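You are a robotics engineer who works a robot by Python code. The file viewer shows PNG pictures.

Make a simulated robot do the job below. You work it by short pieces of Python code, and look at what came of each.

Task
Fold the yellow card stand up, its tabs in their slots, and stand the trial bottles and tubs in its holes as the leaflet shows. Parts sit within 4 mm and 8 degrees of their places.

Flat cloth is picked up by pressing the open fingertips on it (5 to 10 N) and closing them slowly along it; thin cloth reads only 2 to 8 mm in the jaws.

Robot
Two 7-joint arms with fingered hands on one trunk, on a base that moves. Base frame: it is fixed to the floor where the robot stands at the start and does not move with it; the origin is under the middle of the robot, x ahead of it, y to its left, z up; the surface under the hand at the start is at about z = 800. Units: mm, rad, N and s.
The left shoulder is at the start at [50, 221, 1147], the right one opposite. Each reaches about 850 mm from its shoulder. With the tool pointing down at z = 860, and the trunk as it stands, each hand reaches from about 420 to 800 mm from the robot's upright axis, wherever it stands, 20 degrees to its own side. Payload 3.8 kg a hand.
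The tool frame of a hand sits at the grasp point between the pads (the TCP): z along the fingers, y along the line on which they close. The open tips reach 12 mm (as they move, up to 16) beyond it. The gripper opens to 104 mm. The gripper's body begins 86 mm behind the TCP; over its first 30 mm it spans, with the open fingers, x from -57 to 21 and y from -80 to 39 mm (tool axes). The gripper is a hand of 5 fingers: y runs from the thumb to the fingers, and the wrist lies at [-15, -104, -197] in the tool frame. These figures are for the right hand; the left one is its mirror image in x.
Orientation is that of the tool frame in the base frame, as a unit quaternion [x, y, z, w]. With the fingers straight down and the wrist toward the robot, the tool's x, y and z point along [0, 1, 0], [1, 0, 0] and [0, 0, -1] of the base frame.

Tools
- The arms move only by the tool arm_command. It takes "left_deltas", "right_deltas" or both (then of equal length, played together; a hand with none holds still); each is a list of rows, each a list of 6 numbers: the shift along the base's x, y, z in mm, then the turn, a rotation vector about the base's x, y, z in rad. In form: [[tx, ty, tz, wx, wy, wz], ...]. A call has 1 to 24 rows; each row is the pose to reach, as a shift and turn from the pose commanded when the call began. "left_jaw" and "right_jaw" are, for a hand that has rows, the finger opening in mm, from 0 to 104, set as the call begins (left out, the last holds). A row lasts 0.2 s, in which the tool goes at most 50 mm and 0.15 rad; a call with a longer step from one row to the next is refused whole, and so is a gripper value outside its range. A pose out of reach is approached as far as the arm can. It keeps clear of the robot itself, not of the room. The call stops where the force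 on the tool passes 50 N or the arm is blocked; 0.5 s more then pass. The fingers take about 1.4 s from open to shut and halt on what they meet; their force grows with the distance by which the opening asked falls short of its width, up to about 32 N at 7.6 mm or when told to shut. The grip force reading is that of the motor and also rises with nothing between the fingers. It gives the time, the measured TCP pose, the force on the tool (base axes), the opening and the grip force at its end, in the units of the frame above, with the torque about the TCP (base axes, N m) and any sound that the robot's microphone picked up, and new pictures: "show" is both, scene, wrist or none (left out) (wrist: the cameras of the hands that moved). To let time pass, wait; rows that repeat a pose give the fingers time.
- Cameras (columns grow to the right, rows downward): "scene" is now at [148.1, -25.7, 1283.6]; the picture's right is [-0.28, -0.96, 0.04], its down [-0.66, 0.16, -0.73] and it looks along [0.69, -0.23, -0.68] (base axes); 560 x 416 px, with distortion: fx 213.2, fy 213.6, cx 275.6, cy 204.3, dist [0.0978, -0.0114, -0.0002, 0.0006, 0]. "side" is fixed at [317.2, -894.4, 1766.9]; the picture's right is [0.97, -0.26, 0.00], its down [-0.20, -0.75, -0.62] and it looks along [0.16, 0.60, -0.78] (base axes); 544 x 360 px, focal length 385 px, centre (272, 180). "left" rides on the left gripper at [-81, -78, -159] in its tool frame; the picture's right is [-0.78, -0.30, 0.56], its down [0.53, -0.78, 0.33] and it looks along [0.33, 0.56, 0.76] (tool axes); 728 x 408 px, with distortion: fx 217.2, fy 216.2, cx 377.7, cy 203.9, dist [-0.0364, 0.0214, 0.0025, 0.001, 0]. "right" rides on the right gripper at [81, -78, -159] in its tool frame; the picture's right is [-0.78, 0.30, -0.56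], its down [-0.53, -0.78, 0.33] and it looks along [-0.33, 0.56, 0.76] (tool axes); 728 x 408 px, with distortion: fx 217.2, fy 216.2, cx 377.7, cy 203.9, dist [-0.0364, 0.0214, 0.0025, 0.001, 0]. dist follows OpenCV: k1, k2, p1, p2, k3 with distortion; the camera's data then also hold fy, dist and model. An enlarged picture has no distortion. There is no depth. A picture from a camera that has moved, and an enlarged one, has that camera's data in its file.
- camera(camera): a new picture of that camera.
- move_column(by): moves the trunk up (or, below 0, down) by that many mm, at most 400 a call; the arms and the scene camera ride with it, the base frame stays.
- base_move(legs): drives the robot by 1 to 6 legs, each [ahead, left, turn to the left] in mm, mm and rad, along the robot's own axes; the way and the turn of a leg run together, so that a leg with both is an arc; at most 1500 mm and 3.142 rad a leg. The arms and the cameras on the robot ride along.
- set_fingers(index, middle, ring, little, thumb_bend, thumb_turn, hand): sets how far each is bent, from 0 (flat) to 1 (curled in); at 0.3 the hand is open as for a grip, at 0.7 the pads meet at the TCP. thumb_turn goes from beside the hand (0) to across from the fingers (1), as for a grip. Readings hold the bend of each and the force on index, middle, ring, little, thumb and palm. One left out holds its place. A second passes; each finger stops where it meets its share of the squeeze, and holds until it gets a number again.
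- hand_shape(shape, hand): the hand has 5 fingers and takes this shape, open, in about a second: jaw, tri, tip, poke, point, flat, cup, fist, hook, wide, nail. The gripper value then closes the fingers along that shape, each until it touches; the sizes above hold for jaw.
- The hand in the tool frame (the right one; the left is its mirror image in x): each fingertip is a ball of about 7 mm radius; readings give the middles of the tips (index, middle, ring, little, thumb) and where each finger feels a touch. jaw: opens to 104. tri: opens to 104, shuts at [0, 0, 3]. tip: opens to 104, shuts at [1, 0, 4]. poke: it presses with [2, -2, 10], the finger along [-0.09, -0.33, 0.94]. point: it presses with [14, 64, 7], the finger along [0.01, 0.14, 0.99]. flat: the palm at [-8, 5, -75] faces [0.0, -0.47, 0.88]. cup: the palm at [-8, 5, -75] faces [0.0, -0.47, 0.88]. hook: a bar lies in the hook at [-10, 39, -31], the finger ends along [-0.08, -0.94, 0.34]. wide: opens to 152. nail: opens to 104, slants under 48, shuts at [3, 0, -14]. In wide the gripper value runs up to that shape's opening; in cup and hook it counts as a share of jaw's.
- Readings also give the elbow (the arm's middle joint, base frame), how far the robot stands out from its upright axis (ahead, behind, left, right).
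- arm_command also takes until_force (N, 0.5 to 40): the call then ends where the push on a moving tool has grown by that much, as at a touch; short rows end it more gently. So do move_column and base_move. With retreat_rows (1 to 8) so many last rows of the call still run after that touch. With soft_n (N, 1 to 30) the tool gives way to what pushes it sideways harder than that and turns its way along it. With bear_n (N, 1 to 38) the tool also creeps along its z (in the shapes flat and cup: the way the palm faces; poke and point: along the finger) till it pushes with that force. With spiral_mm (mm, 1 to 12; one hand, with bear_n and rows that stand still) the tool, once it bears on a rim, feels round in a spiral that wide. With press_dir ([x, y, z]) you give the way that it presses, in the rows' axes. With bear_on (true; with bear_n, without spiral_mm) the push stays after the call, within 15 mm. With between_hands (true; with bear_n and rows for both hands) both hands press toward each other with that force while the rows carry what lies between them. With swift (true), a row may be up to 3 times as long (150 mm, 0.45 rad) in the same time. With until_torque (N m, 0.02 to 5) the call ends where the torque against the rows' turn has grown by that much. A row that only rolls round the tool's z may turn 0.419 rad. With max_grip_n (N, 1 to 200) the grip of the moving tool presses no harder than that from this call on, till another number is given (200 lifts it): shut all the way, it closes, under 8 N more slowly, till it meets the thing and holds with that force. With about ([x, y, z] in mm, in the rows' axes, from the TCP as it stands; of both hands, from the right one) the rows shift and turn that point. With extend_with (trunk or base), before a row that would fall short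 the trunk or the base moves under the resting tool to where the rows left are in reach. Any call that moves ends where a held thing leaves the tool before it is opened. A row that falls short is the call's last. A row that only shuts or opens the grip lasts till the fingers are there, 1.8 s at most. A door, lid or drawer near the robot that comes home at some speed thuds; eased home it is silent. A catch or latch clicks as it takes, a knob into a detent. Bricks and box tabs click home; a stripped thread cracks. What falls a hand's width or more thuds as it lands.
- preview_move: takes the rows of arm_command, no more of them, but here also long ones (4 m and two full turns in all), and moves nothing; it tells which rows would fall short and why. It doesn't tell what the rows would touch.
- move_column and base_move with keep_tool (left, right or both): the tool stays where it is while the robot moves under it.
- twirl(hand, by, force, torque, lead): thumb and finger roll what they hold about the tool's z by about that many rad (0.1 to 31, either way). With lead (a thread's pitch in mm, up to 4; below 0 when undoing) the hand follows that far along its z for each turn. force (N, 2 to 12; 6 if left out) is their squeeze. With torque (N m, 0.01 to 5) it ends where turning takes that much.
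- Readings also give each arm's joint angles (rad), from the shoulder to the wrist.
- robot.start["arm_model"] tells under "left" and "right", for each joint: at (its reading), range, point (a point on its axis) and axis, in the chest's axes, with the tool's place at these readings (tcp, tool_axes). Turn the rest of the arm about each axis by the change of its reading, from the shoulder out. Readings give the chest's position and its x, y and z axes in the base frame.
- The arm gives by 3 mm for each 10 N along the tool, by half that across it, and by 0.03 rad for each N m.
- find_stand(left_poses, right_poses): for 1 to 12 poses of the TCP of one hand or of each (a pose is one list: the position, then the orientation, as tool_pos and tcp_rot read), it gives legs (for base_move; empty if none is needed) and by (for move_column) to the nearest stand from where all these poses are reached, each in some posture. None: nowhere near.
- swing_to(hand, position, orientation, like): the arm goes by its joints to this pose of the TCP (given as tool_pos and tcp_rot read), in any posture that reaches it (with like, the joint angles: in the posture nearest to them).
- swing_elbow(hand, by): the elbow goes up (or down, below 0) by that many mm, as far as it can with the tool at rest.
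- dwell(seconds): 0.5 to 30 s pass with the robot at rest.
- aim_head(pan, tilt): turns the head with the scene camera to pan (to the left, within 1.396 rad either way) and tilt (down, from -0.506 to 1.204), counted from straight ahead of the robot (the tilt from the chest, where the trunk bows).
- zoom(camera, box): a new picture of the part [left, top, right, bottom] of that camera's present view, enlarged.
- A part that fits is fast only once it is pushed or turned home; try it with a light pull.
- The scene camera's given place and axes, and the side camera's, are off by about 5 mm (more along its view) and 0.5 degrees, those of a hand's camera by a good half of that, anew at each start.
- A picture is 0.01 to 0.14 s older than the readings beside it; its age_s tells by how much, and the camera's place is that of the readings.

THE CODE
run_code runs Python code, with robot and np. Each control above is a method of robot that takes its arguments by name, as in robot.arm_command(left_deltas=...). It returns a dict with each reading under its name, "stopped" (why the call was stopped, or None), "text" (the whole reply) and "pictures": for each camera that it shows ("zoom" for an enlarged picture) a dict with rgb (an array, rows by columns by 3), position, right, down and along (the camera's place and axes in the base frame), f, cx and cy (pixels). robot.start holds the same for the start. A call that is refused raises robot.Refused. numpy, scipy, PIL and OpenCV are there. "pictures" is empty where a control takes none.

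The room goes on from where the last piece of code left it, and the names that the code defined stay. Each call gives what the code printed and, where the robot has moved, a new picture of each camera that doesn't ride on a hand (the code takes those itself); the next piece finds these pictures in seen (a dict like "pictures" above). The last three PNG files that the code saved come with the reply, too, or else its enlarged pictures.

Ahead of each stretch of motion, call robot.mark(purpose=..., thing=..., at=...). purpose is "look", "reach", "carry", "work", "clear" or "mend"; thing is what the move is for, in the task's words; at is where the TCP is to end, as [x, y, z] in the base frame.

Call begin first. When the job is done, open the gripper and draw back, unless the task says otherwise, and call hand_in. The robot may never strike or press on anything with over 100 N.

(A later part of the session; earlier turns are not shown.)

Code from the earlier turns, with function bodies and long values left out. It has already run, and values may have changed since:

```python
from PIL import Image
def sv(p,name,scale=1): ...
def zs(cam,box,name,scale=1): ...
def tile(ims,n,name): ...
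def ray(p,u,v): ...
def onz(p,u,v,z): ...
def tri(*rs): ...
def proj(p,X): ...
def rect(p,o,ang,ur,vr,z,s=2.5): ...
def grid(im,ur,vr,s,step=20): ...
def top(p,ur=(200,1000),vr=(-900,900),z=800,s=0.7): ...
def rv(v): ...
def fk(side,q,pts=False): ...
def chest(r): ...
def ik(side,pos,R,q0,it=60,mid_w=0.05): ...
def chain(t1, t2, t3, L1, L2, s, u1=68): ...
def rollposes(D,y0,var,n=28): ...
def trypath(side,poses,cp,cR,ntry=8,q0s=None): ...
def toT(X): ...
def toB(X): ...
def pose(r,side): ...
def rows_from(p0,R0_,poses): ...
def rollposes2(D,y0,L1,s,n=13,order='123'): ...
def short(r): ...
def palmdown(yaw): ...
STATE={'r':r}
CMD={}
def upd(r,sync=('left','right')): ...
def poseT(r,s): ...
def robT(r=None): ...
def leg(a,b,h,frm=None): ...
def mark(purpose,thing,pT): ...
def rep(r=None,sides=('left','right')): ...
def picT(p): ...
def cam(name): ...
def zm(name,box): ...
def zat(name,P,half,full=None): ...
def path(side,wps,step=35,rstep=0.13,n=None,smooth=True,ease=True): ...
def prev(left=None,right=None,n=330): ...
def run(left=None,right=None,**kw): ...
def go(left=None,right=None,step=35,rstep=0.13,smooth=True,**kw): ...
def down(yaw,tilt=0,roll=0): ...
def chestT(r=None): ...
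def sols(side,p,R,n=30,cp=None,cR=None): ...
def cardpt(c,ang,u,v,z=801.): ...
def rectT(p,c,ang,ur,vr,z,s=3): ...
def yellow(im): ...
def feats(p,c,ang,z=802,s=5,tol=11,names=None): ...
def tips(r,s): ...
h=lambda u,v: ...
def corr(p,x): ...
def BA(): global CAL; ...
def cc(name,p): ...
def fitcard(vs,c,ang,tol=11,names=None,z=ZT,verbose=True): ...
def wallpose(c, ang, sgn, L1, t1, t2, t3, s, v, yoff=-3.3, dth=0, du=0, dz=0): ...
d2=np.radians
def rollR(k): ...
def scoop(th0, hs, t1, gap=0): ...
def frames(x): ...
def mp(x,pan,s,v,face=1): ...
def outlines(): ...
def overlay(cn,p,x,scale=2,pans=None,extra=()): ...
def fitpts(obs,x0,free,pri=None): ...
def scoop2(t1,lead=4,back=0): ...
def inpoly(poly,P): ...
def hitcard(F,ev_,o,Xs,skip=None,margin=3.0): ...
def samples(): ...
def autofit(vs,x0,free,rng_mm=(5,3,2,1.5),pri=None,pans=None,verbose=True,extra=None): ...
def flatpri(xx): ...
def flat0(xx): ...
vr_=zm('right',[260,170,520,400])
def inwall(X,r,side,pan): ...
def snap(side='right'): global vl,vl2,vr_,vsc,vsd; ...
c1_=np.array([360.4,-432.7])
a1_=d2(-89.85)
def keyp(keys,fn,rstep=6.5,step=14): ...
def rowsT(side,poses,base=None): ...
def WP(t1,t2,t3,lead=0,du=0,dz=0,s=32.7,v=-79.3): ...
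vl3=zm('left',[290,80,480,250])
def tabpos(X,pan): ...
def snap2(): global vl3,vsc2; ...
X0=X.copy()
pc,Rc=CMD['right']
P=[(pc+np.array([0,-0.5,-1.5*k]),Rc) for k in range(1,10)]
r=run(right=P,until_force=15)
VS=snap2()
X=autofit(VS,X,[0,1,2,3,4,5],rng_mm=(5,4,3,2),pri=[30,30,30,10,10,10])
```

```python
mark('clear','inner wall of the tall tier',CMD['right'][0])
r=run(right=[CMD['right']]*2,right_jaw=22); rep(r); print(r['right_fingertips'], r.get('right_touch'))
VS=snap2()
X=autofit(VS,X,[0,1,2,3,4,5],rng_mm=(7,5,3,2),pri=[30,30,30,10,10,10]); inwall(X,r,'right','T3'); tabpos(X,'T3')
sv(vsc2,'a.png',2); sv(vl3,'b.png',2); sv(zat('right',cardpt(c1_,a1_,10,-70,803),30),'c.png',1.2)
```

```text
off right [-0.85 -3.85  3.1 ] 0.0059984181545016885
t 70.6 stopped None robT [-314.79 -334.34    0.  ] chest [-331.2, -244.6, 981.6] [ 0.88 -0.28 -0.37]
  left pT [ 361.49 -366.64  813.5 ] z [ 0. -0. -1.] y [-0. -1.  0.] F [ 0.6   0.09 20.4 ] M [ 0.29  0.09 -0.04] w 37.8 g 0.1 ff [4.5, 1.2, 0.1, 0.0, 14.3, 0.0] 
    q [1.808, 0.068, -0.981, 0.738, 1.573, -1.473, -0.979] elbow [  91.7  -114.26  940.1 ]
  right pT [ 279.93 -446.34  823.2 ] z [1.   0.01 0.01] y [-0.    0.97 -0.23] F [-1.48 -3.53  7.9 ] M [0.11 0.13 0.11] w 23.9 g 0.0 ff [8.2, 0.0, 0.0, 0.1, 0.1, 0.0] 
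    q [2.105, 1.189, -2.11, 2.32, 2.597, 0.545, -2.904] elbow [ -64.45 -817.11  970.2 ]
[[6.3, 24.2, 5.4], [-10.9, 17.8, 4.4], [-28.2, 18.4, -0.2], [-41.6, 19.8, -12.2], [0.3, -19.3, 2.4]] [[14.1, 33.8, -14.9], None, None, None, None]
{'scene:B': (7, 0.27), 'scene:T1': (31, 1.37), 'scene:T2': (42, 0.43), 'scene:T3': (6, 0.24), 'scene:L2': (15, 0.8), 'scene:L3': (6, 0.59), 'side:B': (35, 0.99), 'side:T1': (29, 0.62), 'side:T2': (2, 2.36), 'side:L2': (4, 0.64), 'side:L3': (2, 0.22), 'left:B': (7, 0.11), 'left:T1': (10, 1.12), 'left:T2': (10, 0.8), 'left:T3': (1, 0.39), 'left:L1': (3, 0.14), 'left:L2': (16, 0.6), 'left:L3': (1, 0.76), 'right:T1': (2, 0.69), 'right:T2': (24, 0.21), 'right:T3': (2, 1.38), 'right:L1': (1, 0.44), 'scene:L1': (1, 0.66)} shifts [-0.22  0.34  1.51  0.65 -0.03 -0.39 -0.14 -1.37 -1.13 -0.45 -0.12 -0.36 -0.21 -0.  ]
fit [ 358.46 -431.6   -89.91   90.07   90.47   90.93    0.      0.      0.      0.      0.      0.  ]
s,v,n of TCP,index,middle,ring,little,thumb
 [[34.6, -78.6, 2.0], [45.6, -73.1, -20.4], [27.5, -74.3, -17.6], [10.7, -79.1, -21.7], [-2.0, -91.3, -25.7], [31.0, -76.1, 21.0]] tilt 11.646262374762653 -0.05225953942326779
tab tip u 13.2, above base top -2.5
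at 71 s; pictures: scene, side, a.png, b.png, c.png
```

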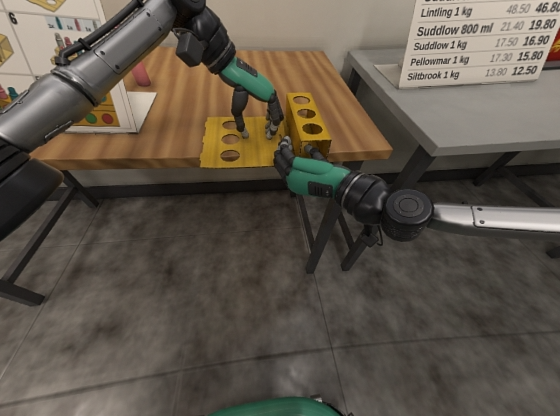

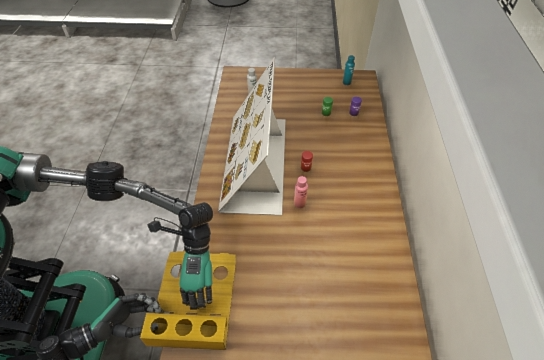

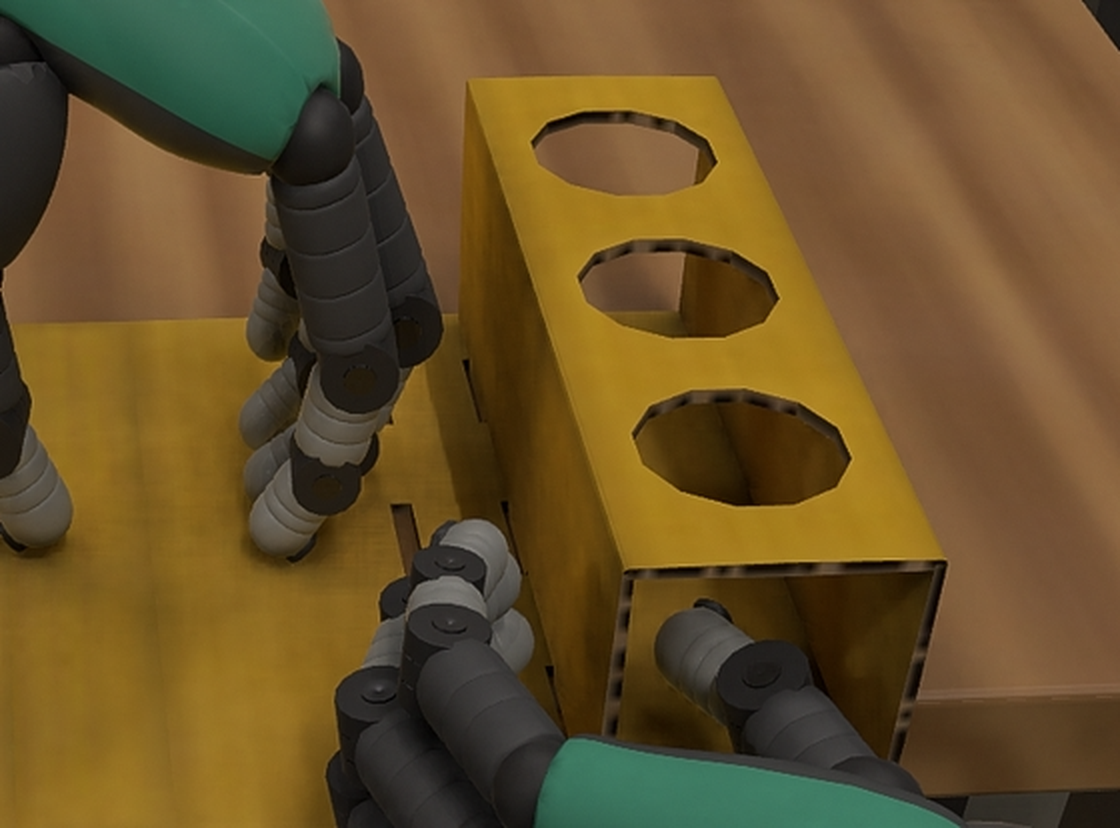

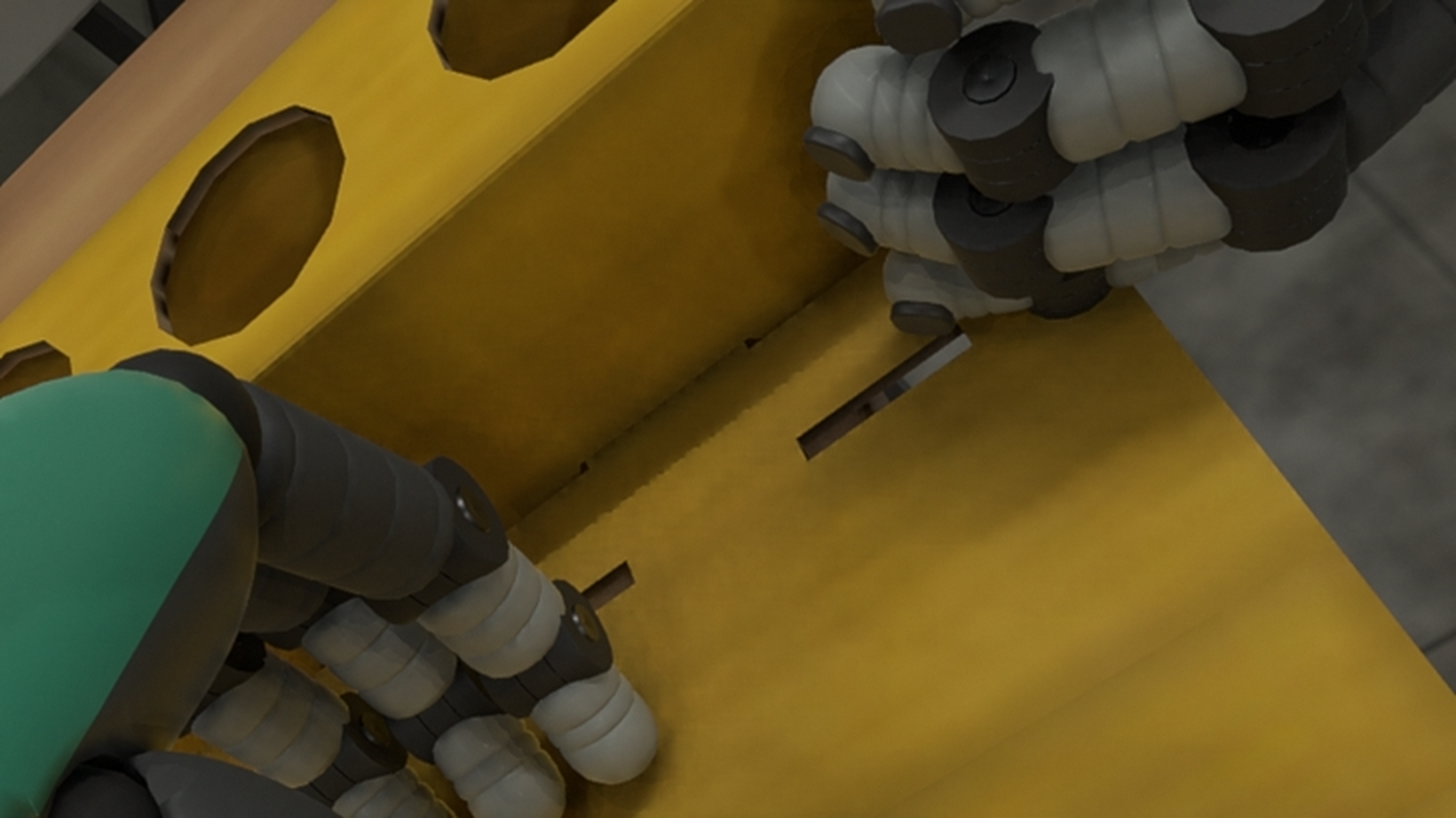

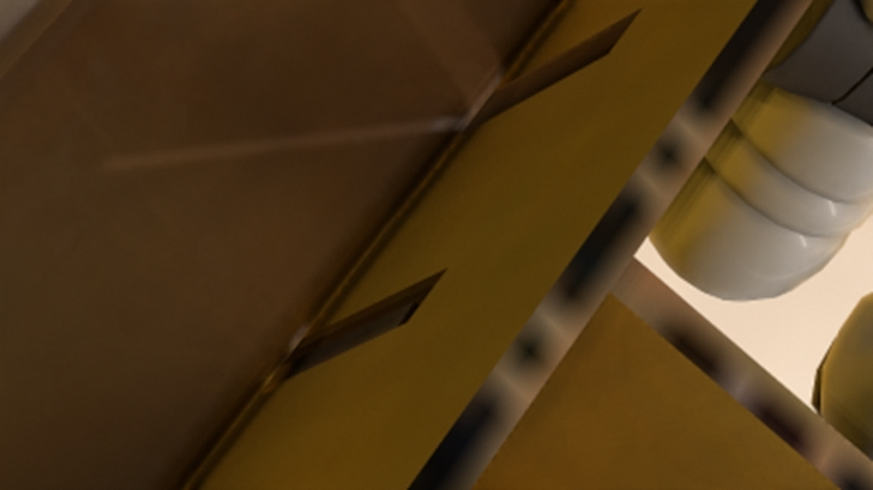

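```python
pr,Rr=CMD['right']; pl,Rl=CMD['left']; print(pr,pl)
wr=[(pr+[-4,0,8],Rr),(pr+[-45,0,16],Rr),(pr+[-60,-10,60],rv([0,d2(25),0])@Rr)]
wl=[(pl+[0,0,0],Rl),(pl+[0,3,25],Rl),(pl+[-50,70,90],down(-65,10))]
Pr=path('right',wr[:2],step=16); 
CMDs=dict(CMD); CMD['right']=Pr[-1]; Pr2=path('right',wr[2:],n=5); Pl=[CMD['left']]*len(Pr); CMD.update(CMDs)
Pl2=path('left',wl[1:],n=5)
print(prev(left=Pl+Pl2,right=Pr+Pr2))
mark('clear','tall tier',Pr[-1][0])
r=run(right=Pr); rep(r,['right'])
mark('clear','yellow card base',Pl2[-1][0])
r=run(left=Pl2,right=Pr2); rep(r)
sv(zm('scene',[190,20,420,190]),'a.png',2)
```

```text
[ 280.78 -442.49  820.1 ] [ 362.85 -366.93  815.7 ]
right hand would fall short: row 6, 7, 8, 9 (row 6: joint 4, 5, 7 at its end (1 is at the shoulder); short by 10.0 mm and 0.087 rad; another posture of the arm reaches the last pose; with extend_with the robot looks for a place from which the rows are in reach)
left fingertips at the last pose, as now bent (base frame): [[204.0,
t 72.0 stopped None robT [-314.76 -334.43    0.  ] chest [-330.2, -245.0, 981.0] [ 0.88 -0.28 -0.37]
  right pT [ 233.53 -443.33  835.4 ] z [1.   0.01 0.  ] y [-0.    0.97 -0.22] F [-0.51 -0.06  0.2 ] M [-0.03  0.   -0.03] w 22.7 g 0.1 ff [0.0, 0.0, 0.0, 0.0, 0.1, 0.1] 
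    q [2.15, 1.295, -2.159, 2.498, 2.67, 0.599, -3.025] elbow [ -92.43 -832.3   969.3 ]
  off left [ 51.25 -63.18 -77.9 ] 0.4535999917957775
  off right [ 13.65   7.03 -41.2 ] 0.3801420603797771
t 73.4 stopped None robT [-314.85 -334.47    0.  ] chest [-328.0, -245.1, 981.3] [ 0.88 -0.28 -0.37]
  left pT [ 364.1  -360.11  827.8 ] z [-0.   -0.01 -1.  ] y [ 0.01 -1.    0.01] F [ 0.48  0.15 -0.4 ] M [ 0.01 -0.03 -0.02] w 37.1 g 0.1 ff [0.0, 0.0, 0.0, 0.0, 0.0, 0.1] 
    q [1.82, 0.093, -0.958, 0.77, 1.573, -1.494, -0.946] elbow [  94.15 -107.57  943.1 ]
  right pT [ 234.43 -445.46  838.9 ] z [ 1.    0.01 -0.04] y [-0.02  0.97 -0.23] F [ 0.06 -0.19  0.2 ] M [0.02 0.03 0.04] w 22.7 g 0.0 ff [0.0, 0.0, 0.1, 0.0, 0.1, 0.0] 
    q [2.339, 1.285, -2.293, 2.51, 2.786, 0.578, -3.03] elbow [ -92.92 -830.78  986.1 ]
at 73 s; pictures: scene, side, a.png
```

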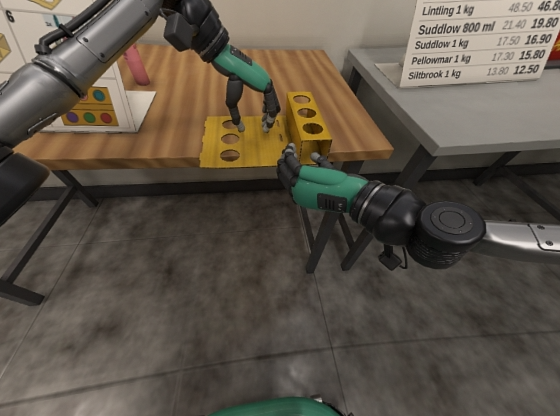

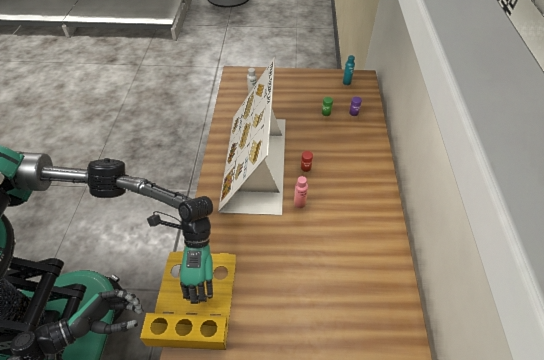

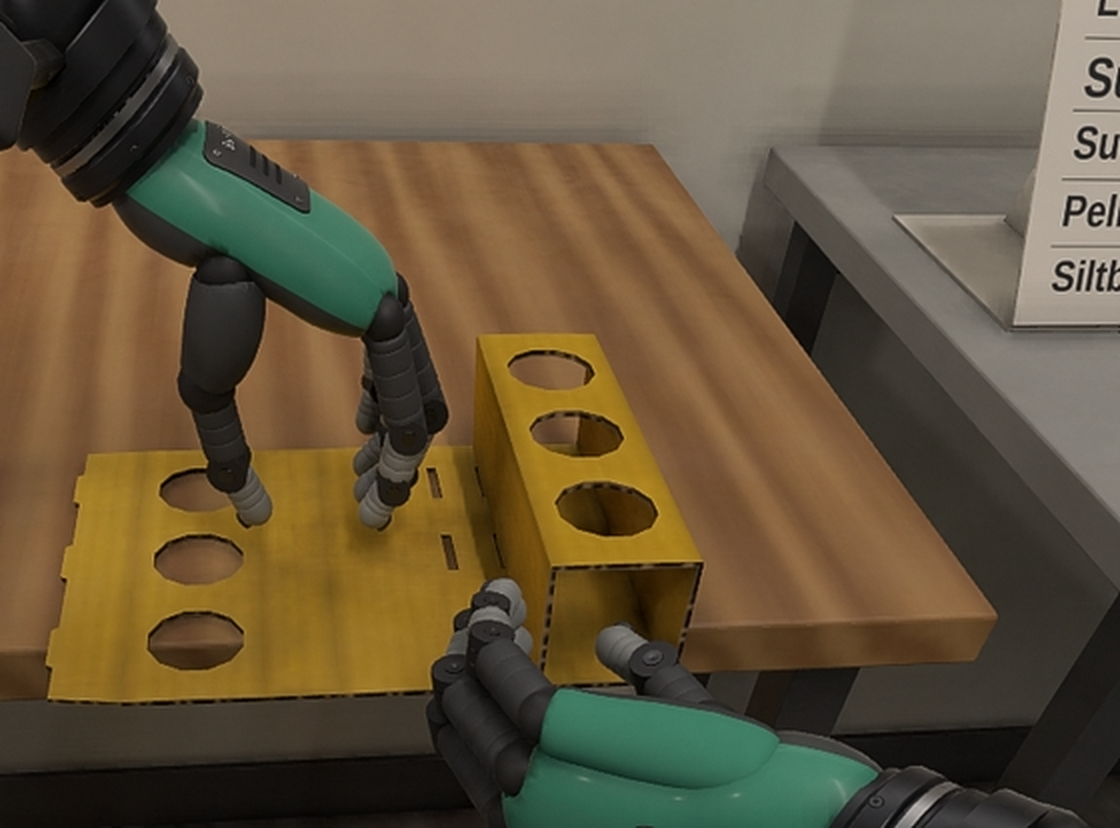

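```python
for s in ('left','right'): CMD[s]=poseT(STATE['r'],s)
VS=snap(); X=autofit(VS,X,[0,1,2,3,4,5],rng_mm=(5,3,2),pri=[30,30,30,10,10,10])
c1_=X[:2].copy(); a1_=d2(X[2])
def WL(t1,t2,t3,lead=0,du=0,dz=0,s=11.5,v=-82,yoff=-1): return wallpose(c1_,a1_,-1,30,d2(t1),d2(t2),d2(t3),s,v,yoff=yoff,dth=d2(lead),du=du,dz=dz)
def scoopL(th,t1,hs,gap=0,s=19,v=-78):
    R=WL(0,0,th)[1]; eu=np.array([np.cos(a1_),np.sin(a1_),0]); n=np.sin(d2(t1))*eu+np.cos(d2(t1))*np.array([0,0,1.])
    ball=WL(t1,0,0,s=s,v=v,yoff=0)[0]-n*(8.3+gap)
    return ball-R@np.array([-6.0,hs,4.3]),R
ev=np.array([-np.sin(a1_),np.cos(a1_),0])
def shift(ps,d): return [(p+np.array(d,float),R) for p,R in ps]
HR=cardpt(c1_,a1_,39,24,880)
for da,db in ((0,170),(25,170),(25,195),(25,220)):
  for th in (45,):
    g=scoopL(th,0,30,8)
    seq=[(g[0]-36*ev,g[1]),g,scoopL(45,45,30),WL(80,0,0),WL(80,10,50,30),WL(75,15,95,25),WL(80,50,100,20),WL(90,75,100,15),WL(90,90,90,20)]
    for vi,via in enumerate(([([330,-300,900],down(-50,15)),([270,-200,880],down(0,80))],[([330,-300,900],down(-50,15)),([260,-180,860],WL(0,0,130)[1])])):
        L=[(np.array(p,float),R) for p,R in via]+shift(seq,[da,db,0])
        pr,Rr=CMD['right']; Rw=[(pr+[8,-10,50],rv([0,d2(25),0])@rv([d2(20),0,0])@Rr),(np.array([290,-440,940.]),down(70,20))]+[(np.array([290,-440,940.]),down(70,20))]*2+shift([(HR,down(70))]*7,[da,db,0])
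        print(da,db,th,vi,prev(left=L,right=Rw,n=260).replace('\n',' | '))
```

```text
{'scene:B': (5, 1.02), 'scene:T1': (31, 1.27), 'scene:T2': (40, 0.57), 'scene:T3': (7, 0.44), 'scene:L1': (1, 1.02), 'scene:L2': (16, 1.6), 'scene:L3': (5, 0.88), 'side:B': (39, 0.93), 'side:T1': (31, 0.67), 'side:T2': (2, 1.16), 'side:L2': (7, 0.75), 'side:L3': (2, 0.49), 'left:B': (4, 0.97), 'left:T1': (18, 0.83), 'left:T2': (20, 0.95), 'left:T3': (5, 0.32), 'left:L2': (19, 0.63), 'left:L1': (1, 0.74), 'left:L3': (2, 1.31), 'right:T1': (12, 1.65), 'right:T2': (31, 0.4), 'right:T3': (7, 0.32)} shifts [-0.25  0.82  0.03  0.02  0.41  0.65  0.42 -0.11 -0.76 -0.16]
fit [ 360.43 -432.22  -89.72   90.51   90.76   91.01    0.      0.      0.      0.      0.      0.  ]
0 170 45 0 right hand would fall short: row 1, 2, 3, 4, 5 (row 1: joint 4, 5 at its end (1 is at the shoulder); short by 42.0 mm and 0.436 rad; no clear posture reaches the last pose from here; it does with the base 100.0 mm ahead and 0.0 to the left; it does with the to
0 170 45 1 right hand would fall short: row 1, 2, 3, 4, 5, 6 (row 1: joint 4, 5 at its end (1 is at the shoulder); short by 42.0 mm and 0.436 rad; no clear posture reaches the last pose from here; it does with the base 100.0 mm ahead and 0.0 to the left; it does with the
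25 170 45 0 right hand would fall short: row 1, 2, 3, 4, 5 (row 1: joint 4, 5 at its end (1 is at the shoulder); short by 42.0 mm and 0.436 rad; no clear posture reaches the last pose from here; it does with the base 100.0 mm ahead and 0.0 to the left; it does with the to
25 170 45 1 right hand would fall short: row 1, 2, 3, 4, 5, 6 (row 1: joint 4, 5 at its end (1 is at the shoulder); short by 42.0 mm and 0.436 rad; no clear posture reaches the last pose from here; it does with the base 100.0 mm ahead and 0.0 to the left; it does with the
25 195 45 0 right hand would fall short: row 1, 2, 3, 4, 5 (row 1: joint 4, 5 at its end (1 is at the shoulder); short by 42.0 mm and 0.436 rad; no clear posture reaches the last pose from here; it does with the base 71.0 mm ahead and 71.0 to the left; with extend_with th
25 195 45 1 right hand would fall short: row 1, 2, 3, 4, 5 (row 1: joint 4, 5 at its end (1 is at the shoulder); short by 42.0 mm and 0.436 rad; no clear posture reaches the last pose from here; it does with the base 71.0 mm ahead and 71.0 to the left; with extend_with th
25 220 45 0 right hand would fall short: row 1, 2, 3, 4, 5, 6, 7, 8, 9, 10, 11 (row 1: joint 4, 5 at its end (1 is at the shoulder); short by 42.0 mm and 0.436 rad; no clear posture reaches the last pose from here; it does with the base 71.0 mm ahead and 71.0 to the left;
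25 220 45 1 right hand would fall short: row 1, 2, 3, 4, 5, 6, 7, 8, 9, 10, 11 (row 1: joint 4, 5 at its end (1 is at the shoulder); short by 42.0 mm and 0.436 rad; no clear posture reaches the last pose from here; it does with the base 71.0 mm ahead and 71.0 to the left;
at 73 s; pictures: scene, side, 394_zoom.png, 396_zoom.png, 397_zoom.png
```

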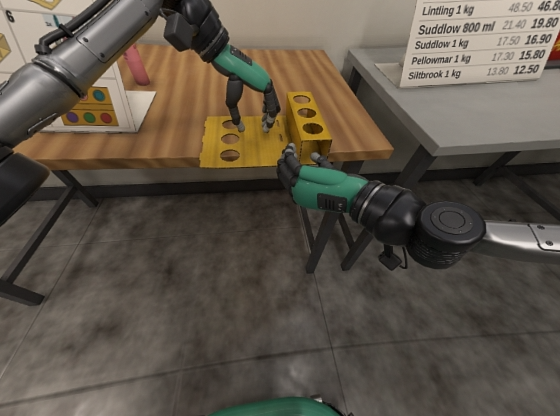

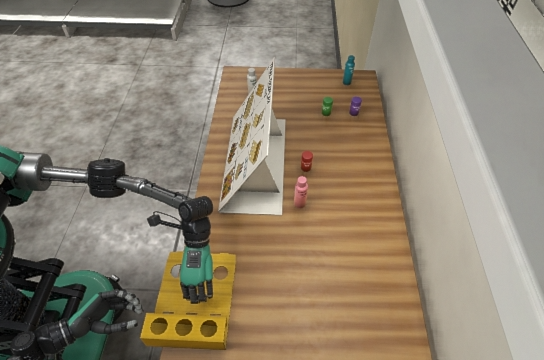

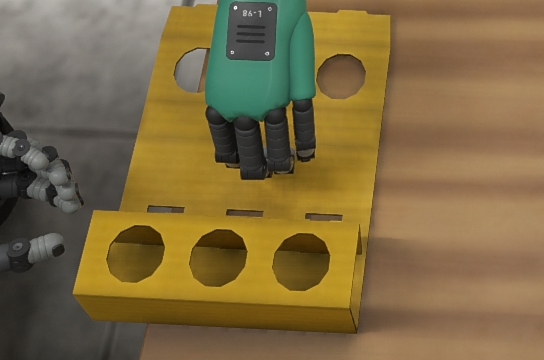

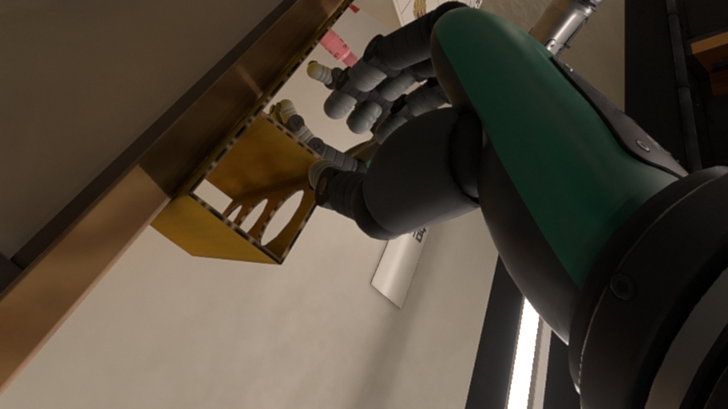

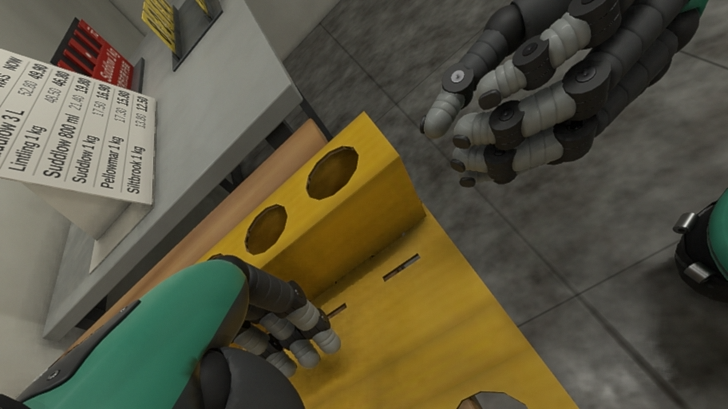

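```python
cpT,cRT=chestT()
def line(side,q1,n=7,q0=None):
    q0=np.array(STATE['r'][side+'_joint angles']) if q0 is None else q0
    out=[]
    for k in np.linspace(0,1,n):
        p,R,P_,_=fk(side,q0+(q1-q0)*k,True); out.append((cpT+cRT@p).round().astype(int).tolist())
    return out
for nm,ps in (('hold rel',shift([(HR,down(70))],[0,180,0])[0]),('mid',(np.array([300,-400,950.]),down(70,15)))):
    print(nm)
    for m,q,e in sols('right',*ps,n=24)[:6]: print('  ',round(m,2),q,e,line('right',q))
g=scoopL(45,0,30,8)
print('left')
for m,q,e in sols('left',*shift([(g[0]-36*ev,g[1])],[0,180,0])[0],n=24)[:8]: print('  ',round(m,2),q,e,line('left',q))
```

```text
hold rel
   0.55 [ 2.11  0.15 -1.48  0.8   1.95 -1.21 -0.59] [  90.86 -568.83 1014.75] [[234, -446, 840], [293, -404, 847], [339, -364, 856], [373, -332, 866], [395, -311, 876], [400, -299, 882], [385, -291, 880]]
   0.54 [ 2.27  0.14 -1.86  0.8  -0.79  1.09  2.47] [  82.99 -565.25 1049.62] [[234, -446, 840], [313, -430, 914], [334, -366, 978], [314, -292, 988], [302, -255, 943], [330, -263, 894], [385, -291, 880]]
   0.44 [ 1.86  0.04 -0.84  0.8  -1.82  1.45  2.57] [  94.84 -544.12  958.77] [[234, -446, 840], [298, -403, 993], [252, -316, 1103], [192, -245, 1099], [222, -217, 1027], [316, -240, 955], [385, -291, 880]]
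   0.38 [ 1.8  -0.02 -0.65  0.8   1.13 -1.53 -0.6 ] [  93.36 -530.33  945.99] [[234, -446, 840], [284, -366, 895], [317, -299, 938], [354, -263, 974], [394, -261, 990], [415, -280, 959], [385, -291, 880]]
   0.14 [ 1.71 -0.26 -0.07  0.8   0.52 -1.7  -0.76] [  81.45 -475.88  927.21] [[234, -446, 840], [272, -334, 938], [288, -250, 1021], [329, -222, 1097], [395, -253, 1126], [440, -298, 1043], [385, -291, 880]]
mid
   0.49 [ 1.58  0.5  -0.54  1.56  1.51 -1.52 -0.38] [  56.55 -680.94  893.37] [[234, -446, 840], [241, -363, 884], [232, -305, 913], [233, -283, 933], [252, -296, 952], [280, -338, 962], [300, -400, 950]]
   0.33 [ 2.07  0.8  -1.3   1.56 -1.11  1.09  2.68] [  23.8  -744.23  999.41] [[234, -446, 840], [275, -424, 952], [248, -373, 1041], [190, -327, 1059], [168, -317, 1011], [213, -347, 960], [300, -400, 950]]
   0.22 [-0.63  2.35  1.23  1.56  2.47 -0.87 -0.67] [  -1.06 -742.37 1077.37] [[234, -446, 840], [283, -511, 857], [307, -619, 871], [312, -689, 906], [324, -664, 946], [332, -547, 957], [300, -400, 950]]
   0.19 [-0.54  2.38  1.1   1.56 -0.55  0.84  2.4 ] [  -6.74 -736.94 1094.99] [[234, -446, 840], [295, -539, 925], [300, -631, 999], [285, -639, 1043], [280, -580, 1031], [286, -500, 986], [300, -400, 950]]
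   0.07 [-1.08  2.34  1.84  1.56 -1.11  1.09  2.68] [  24.07 -744.19  998.78] [[234, -446, 840], [292, -537, 957], [279, -604, 1053], [248, -559, 1075], [233, -489, 1015], [247, -439, 963], [300, -400, 950]]
   0.05 [ 1.43 -0.   -0.01  1.56  0.93 -1.96 -0.54] [  69.43 -553.28  846.51] [[234, -446, 840], [214, -314, 910], [175, -233, 953], [178, -208, 998], [226, -238, 1043], [285, -317, 1038], [300, -400, 950]]
left
   0.09 [ 1.23  1.01 -1.24  2.42 -0.03 -1.82 -2.43] [-62.27 120.82 855.45] [[364, -359, 830], [377, -279, 782], [380, -206, 755], [369, -150, 748], [342, -116, 756], [299, -103, 775], [241, -105, 803]]
   0.09 [ 0.68  0.77 -0.7   2.42 -0.32 -1.76 -2.81] [-115.11   77.39  760.24] [[364, -359, 830], [371, -299, 758], [373, -240, 714], [364, -188, 700], [339, -147, 713], [298, -120, 749], [241, -105, 803]]
   0.09 [ 0.18 -0.23 -0.25  2.42 -0.8  -1.2   2.64] [-229.69 -185.6   683.72] [[364, -359, 830], [322, -411, 754], [294, -455, 723], [293, -465, 729], [310, -411, 755], [309, -280, 780], [241, -105, 803]]
   0.09 [ 0.45  0.49 -0.48  2.42  2.63  1.63  0.05] [-157.95   13.34  705.15] [[364, -359, 830], [370, -453, 852], [375, -470, 916], [383, -405, 962], [379, -295, 953], [337, -185, 888], [241, -105, 803]]
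   0.09 [ 0.23 -0.02 -0.29  2.42  2.4   1.33 -0.36] [-215.26 -127.2   673.82] [[364, -359, 830], [340, -491, 844], [323, -536, 917], [334, -479, 981], [350, -353, 979], [328, -213, 906], [241, -105, 803]]
   0.07 [-0.57  2.49  0.58  2.42 -2.59  1.59  1.52] [  10.98   50.81 1087.53] [[364, -359, 830], [488, -85, 721], [461, 184, 783], [400, 180, 902], [327, 57, 832], [255, 37, 766], [241, -105, 803]]
at 73 s; pictures: none, as the robot has not moved
```

```python
for da,db in ((0,180),(25,160),(25,190),(25,220)):
    g=scoopL(45,0,30,8)
    seq=[(g[0]-36*ev,g[1]),g,scoopL(45,45,30),WL(80,0,0),WL(80,10,50,30),WL(75,15,95,25),WL(80,50,100,20),WL(90,75,100,15),WL(90,90,90,20)]
    for vi,via in enumerate(([([340,-300,900],down(-55,15)),([280,-170,880],down(-10,80))],[([340,-300,900],down(-55,15)),([270,-150,860],WL(0,0,140)[1])])):
        L=[(np.array(p,float),R) for p,R in via]+shift(seq,[da,db,0])
        print(da,db,vi,prev(left=L,n=200).replace('\n',' | '))
HP=np.array([[6,18,11],[-11,18,11],[-28,18,7],[-43,20,-5],[0,-19,10],[14,38,-20],[-52,36,-35],[16,45,-55],[-55,40,-60],[21,39,-86],[-57,39,-86],[-57,0,-100],[12,-40,-25],[15,-80,-90],[-15,-80,-90],[-57,-70,-116],[21,-70,-116],[105,-78,-140],[81,-105,-140],[81,-55,-140],[-60,-104,-170],[30,-104,-170],[-15,-150,-170]],float)
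def handpts(side,p,R): return p+(HP*[1 if side=='right' else -1,1,1])@R.T
def boxd(P,lo,hi): return np.linalg.norm(np.maximum(np.maximum(np.array(lo)-P,P-np.array(hi)),0),axis=-1)
OBST={'table':([303,-665,765],[940,630,803]),'card':([264,-502,800],[457,-245,804]),'tier':([264,-503,800],[457,-442,861]),'table2':([298,-2000,760],[940,-744,805])}
def clear_line(side,q1,q0=None,n=25):
    q0=np.array(STATE['r'][side+'_joint angles']) if q0 is None else q0; out=[]
    for k in np.linspace(0,1,n):
        p,R=fk(side,q0+(q1-q0)*k); P_=handpts(side,cpT+cRT@p,cRT@R)
        out.append(min(boxd(P_,*b).min() for b in OBST.values()))
    return np.array(out)
for pm,Rm in (([330,-420,950],down(70,10)),([300,-420,960],down(70,20)),([340,-380,960],down(70,0)),([370,-330,940],down(70,0)),([385,-290,940],down(70,0))):
    for q0 in ([1.9,0.5,-1.0,1.3,1.7,-1.3,-0.5],[2.3,0.6,-1.6,1.3,2.0,-1.1,-0.6]):
        q,e1,e2=ik('right',cRT.T@(np.array(pm)-cpT),cRT.T@Rm,q0,mid_w=0)
        print(pm,q,round(e1,1),clear_line('right',q).round()[::2])
```

```text
0 180 0 ok
0 180 1 ok
25 160 0 ok
25 160 1 ok
25 190 0 ok
25 190 1 ok
25 220 0 ok
25 220 1 ok
[330, -420, 950] [ 1.88  0.63 -0.96  1.36  1.77 -1.38 -0.49] 0.0 [19.  7. 17. 32. 51. 61. 75. 82. 86. 90. 85. 79. 76.]
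[330, -420, 950] [ 2.24  0.72 -1.53  1.36  2.17 -1.14 -0.6 ] 0.0 [19.  0. 11.  0.  6. 16. 25. 34. 45. 53. 56. 64. 76.]
[300, -420, 960] [ 1.74  0.77 -0.86  1.58  1.85 -1.23 -0.45] 0.0 [19.  9. 28. 38. 55. 69. 79. 85. 88. 91. 93. 86. 84.]
[300, -420, 960] [ 2.18  0.9  -1.47  1.58  2.23 -0.98 -0.59] 0.0 [19.  3. 10. 10.  9. 20. 30. 40. 50. 62. 66. 73. 84.]
[340, -380, 960] [ 2.03  0.41 -1.07  1.13  1.7  -1.51 -0.45] 0.0 [ 19.   9.  12.  37.  50.  57.  68.  93. 105. 112. 109. 104.  99.]
[340, -380, 960] [ 2.31  0.47 -1.58  1.13  2.13 -1.28 -0.53] 0.0 [19.  0.  4.  4. 16. 27. 38. 48. 60. 74. 79. 88. 99.]
[370, -330, 940] [ 2.05  0.22 -1.11  0.89  1.66 -1.45 -0.52] 0.0 [ 19.   7.   9.  35.  39.  35.  47.  73. 104. 130. 133. 125. 117.]
[370, -330, 940] [ 2.27  0.26 -1.59  0.89  2.12 -1.26 -0.59] 0.0 [ 19.   0.   0.   4.  16.  30.  30.  52.  71.  85. 100. 109. 117.]
[385, -290, 940] [ 2.1   0.03 -1.12  0.61  1.65 -1.42 -0.61] 0.0 [ 19.   5.  12.  40.  16.  19.  50.  84. 120. 155. 156. 144. 125.]
[385, -290, 940] [ 2.25  0.06 -1.58  0.61  2.12 -1.3  -0.65] 0.0 [ 19.   0.   0.   5.  20.   7.  15.  43.  80. 105. 113. 121. 125.]
at 73 s; pictures: scene, side
```

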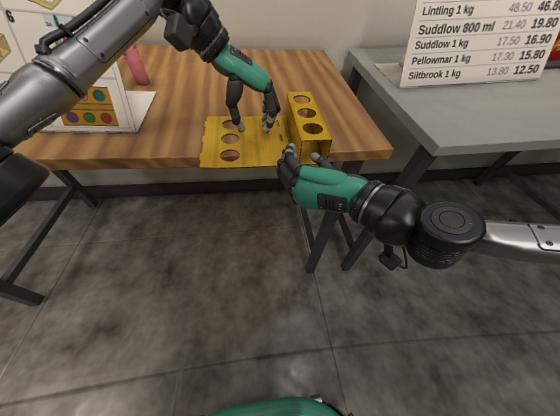

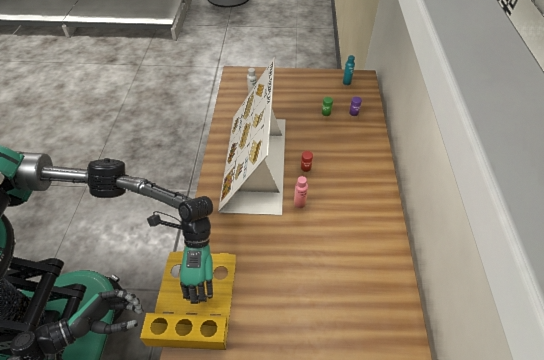

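```python
g=scoopL(45,0,30,8); print(g[0])
tgt=(np.array([243,g[0][1]+180,g[0][2]]),g[1])
Pl=path('left',[([352,-325,885],down(-70,8)),([285,-170,880],down(-10,80)),tgt],step=45,rstep=0.145); print(len(Pl))
print('clear',np.round([min(boxd(handpts('left',p,R),*b).min() for b in OBST.values()) for p,R in Pl]))
t=prev(left=Pl[1::2]+[Pl[-1]]+shift([g,scoopL(45,45,30),WL(80,0,0),WL(75,15,95,25),WL(90,90,90,20)],[25,180,0])); print(t)
if t=='ok':
    mark('reach','low flap of the card',g[0])
    r=run(left=Pl,left_jaw=46); rep(r)
    if np.linalg.norm(poseT(r,'left')[0]-tgt[0])<6:
        a_,b_,h_=robT(); r=upd(robot.base_move(legs=[leg(a_-22,b_-178,0)])); rep(r)
```

```text
[ 277.41 -284.88  802.77]
30
clear [43. 65. 68. 66. 64. 62. 61. 61. 59. 58. 58. 58. 58. 58. 58. 58. 58. 58. 59. 55. 51. 47. 45. 44. 45. 45. 45. 47. 48. 49.]
ok
  off left [ 1.39 -3.61  3.93] 0.0058815936933344385
t 81.8 stopped None robT [-314.76 -334.43    0.  ] chest [-328.0, -245.0, 981.1] [ 0.88 -0.28 -0.37]
  left pT [ 244.39 -108.49  806.7 ] z [1.   0.01 0.  ] y [-0.    0.71 -0.71] F [-0.32  0.   -0.4 ] M [ 0.02 -0.02  0.04] w 45.5 g 0.1 ff [0.0, 0.0, 0.0, 0.1, 0.1, 0.0] 
    q [0.276, 0.059, -0.323, 2.423, -0.723, -1.4, 2.847] elbow [-204.91 -106.22  670.3 ]
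  right pT [ 234.59 -445.3   838.6 ] z [ 1.    0.01 -0.05] y [-0.02  0.97 -0.22] F [0.1  0.03 0.4 ] M [-0.03  0.01 -0.01] w 22.7 g 0.1 ff [0.1, 0.0, 0.0, 0.0, 0.0, 0.0] 
    q [2.342, 1.283, -2.297, 2.51, 2.786, 0.578, -3.028] elbow [ -91.57 -826.87  983.9 ]
t 84.0 stopped None robT [-334.13 -515.9     0.01] chest [-403.0, -412.0, 980.6] [ 0.89 -0.28 -0.37]
  left pT [ 220.99 -287.59  806.9 ] z [1.   0.01 0.  ] y [-0.01  0.71 -0.71] F [ 0.19  0.06 -0.3 ] M [-0.02  0.    0.04] w 45.5 g 0.1 ff [0.0, 0.0, 0.0, 0.0, 0.1, 0.0] 
    q [0.276, 0.059, -0.323, 2.423, -0.719, -1.4, 2.843] elbow [-225.22 -286.41  672.1 ]
  right pT [ 215.38 -625.67  837.4 ] z [ 1.    0.01 -0.04] y [-0.02  0.97 -0.23] F [ 0.38  0.12 -0.5 ] M [ 0.02 -0.    0.02] w 22.7 g 0.1 ff [0.0, 0.0, 0.1, 0.1, 0.1, 0.1] 
    q [2.342, 1.283, -2.297, 2.51, 2.786, 0.578, -3.028] elbow [ -108.85 -1008.92   988.3 ]
at 84 s; pictures: scene, side
```

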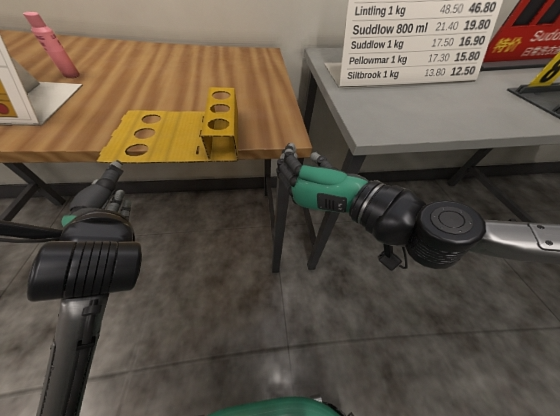

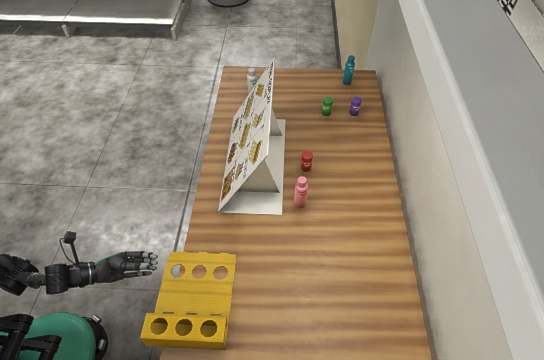

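```python
cpT,cRT=chestT()
vsc=zm('scene',[85,60,275,200]); vsd=zm('side',[120,240,280,358]); vl=zm('left',[220,170,480,400])
VS=[('scene',vsc),('side',vsd),('left',vl)]
X=autofit(VS,X,[0,1,2,3,4,5,6,7,8],rng_mm=(5,3,2),pri=[30,30,30,10,10,10,1,1,1]); c1_=X[:2].copy(); a1_=d2(X[2])
for yaw in (70,60):
  for z in (900,930):
    HR=cardpt(c1_,a1_,39,24,z)
    for q0 in ([1.9,0.2,-0.9,0.9,1.5,-1.4,-0.5],[2.1,0.2,-1.4,0.9,1.9,-1.2,-0.6]):
        q,e1,e2=ik('right',cRT.T@(HR-cpT),cRT.T@down(yaw),q0,mid_w=0)
        print(yaw,z,q,round(e1,1),clear_line('right',q).round()[::2])
Image.fromarray(overlay('scene',vsc,X)).save('a.png');Image.fromarray(overlay('left',vl,X)).save('b.png')
```

```text
{'scene:B': (28, 0.17), 'scene:T2': (37, 0.25), 'scene:T3': (2, 1.2), 'scene:L1': (2, 0.23), 'scene:L2': (27, 0.57), 'scene:L3': (4, 0.44), 'side:B': (36, 0.94), 'side:T1': (26, 0.81), 'side:T2': (7, 0.4), 'side:L2': (8, 0.33), 'side:L3': (3, 0.24), 'left:B': (7, 0.28), 'left:T2': (1, 1.08), 'left:T3': (7, 0.25), 'left:L1': (2, 0.21), 'left:L2': (28, 0.96), 'left:L3': (6, 0.55)} shifts [ 0.45  0.01  1.95 -0.03 -0.03 -0.48]
fit [ 357.06 -432.41  -89.99   92.52   87.3    93.3    -0.77    0.31    4.23    0.      0.      0.  ]
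70 900 [ 2.01 -0.02 -0.96  0.55  1.47 -1.42 -0.67] 0.0 [ 81.  63.  36.  28.  50.  72.  93. 106. 111. 106.  90.  62.  28.]
70 900 [ 2.13  0.03 -1.41  0.55  1.92 -1.3  -0.69] 0.0 [81. 52. 41. 32. 13. 13. 23. 32. 39. 44. 43. 38. 28.]
70 930 [ 2.1  -0.09 -0.95  0.39  1.49 -1.45 -0.73] 0.0 [ 81.  63.  40.  43.  71. 101. 129. 148. 155. 150. 131.  98.  58.]
70 930 [ 2.19 -0.05 -1.39  0.39  1.94 -1.37 -0.74] 0.0 [81. 50. 45. 34. 21. 33. 48. 62. 73. 78. 78. 71. 58.]
60 900 [ 1.96  0.06 -1.    0.76  1.39 -1.36 -0.4 ] 0.0 [81. 66. 36. 18. 35. 52. 65. 75. 81. 81. 70. 53. 28.]
60 900 [ 2.14  0.13 -1.46  0.76  1.85 -1.2  -0.41] 0.0 [81. 57. 43. 28. 10.  2.  8. 15. 22. 26. 29. 30. 28.]
60 930 [ 2.03  0.02 -0.98  0.67  1.41 -1.4  -0.42] 0.0 [ 81.  66.  35.  27.  49.  71.  89. 103. 112. 113. 103.  84.  58.]
60 930 [ 2.19  0.08 -1.44  0.67  1.87 -1.25 -0.43] 0.0 [81. 55. 45. 29. 12. 15. 26. 37. 47. 54. 59. 61. 58.]
at 84 s; pictures: a.png, b.png
```

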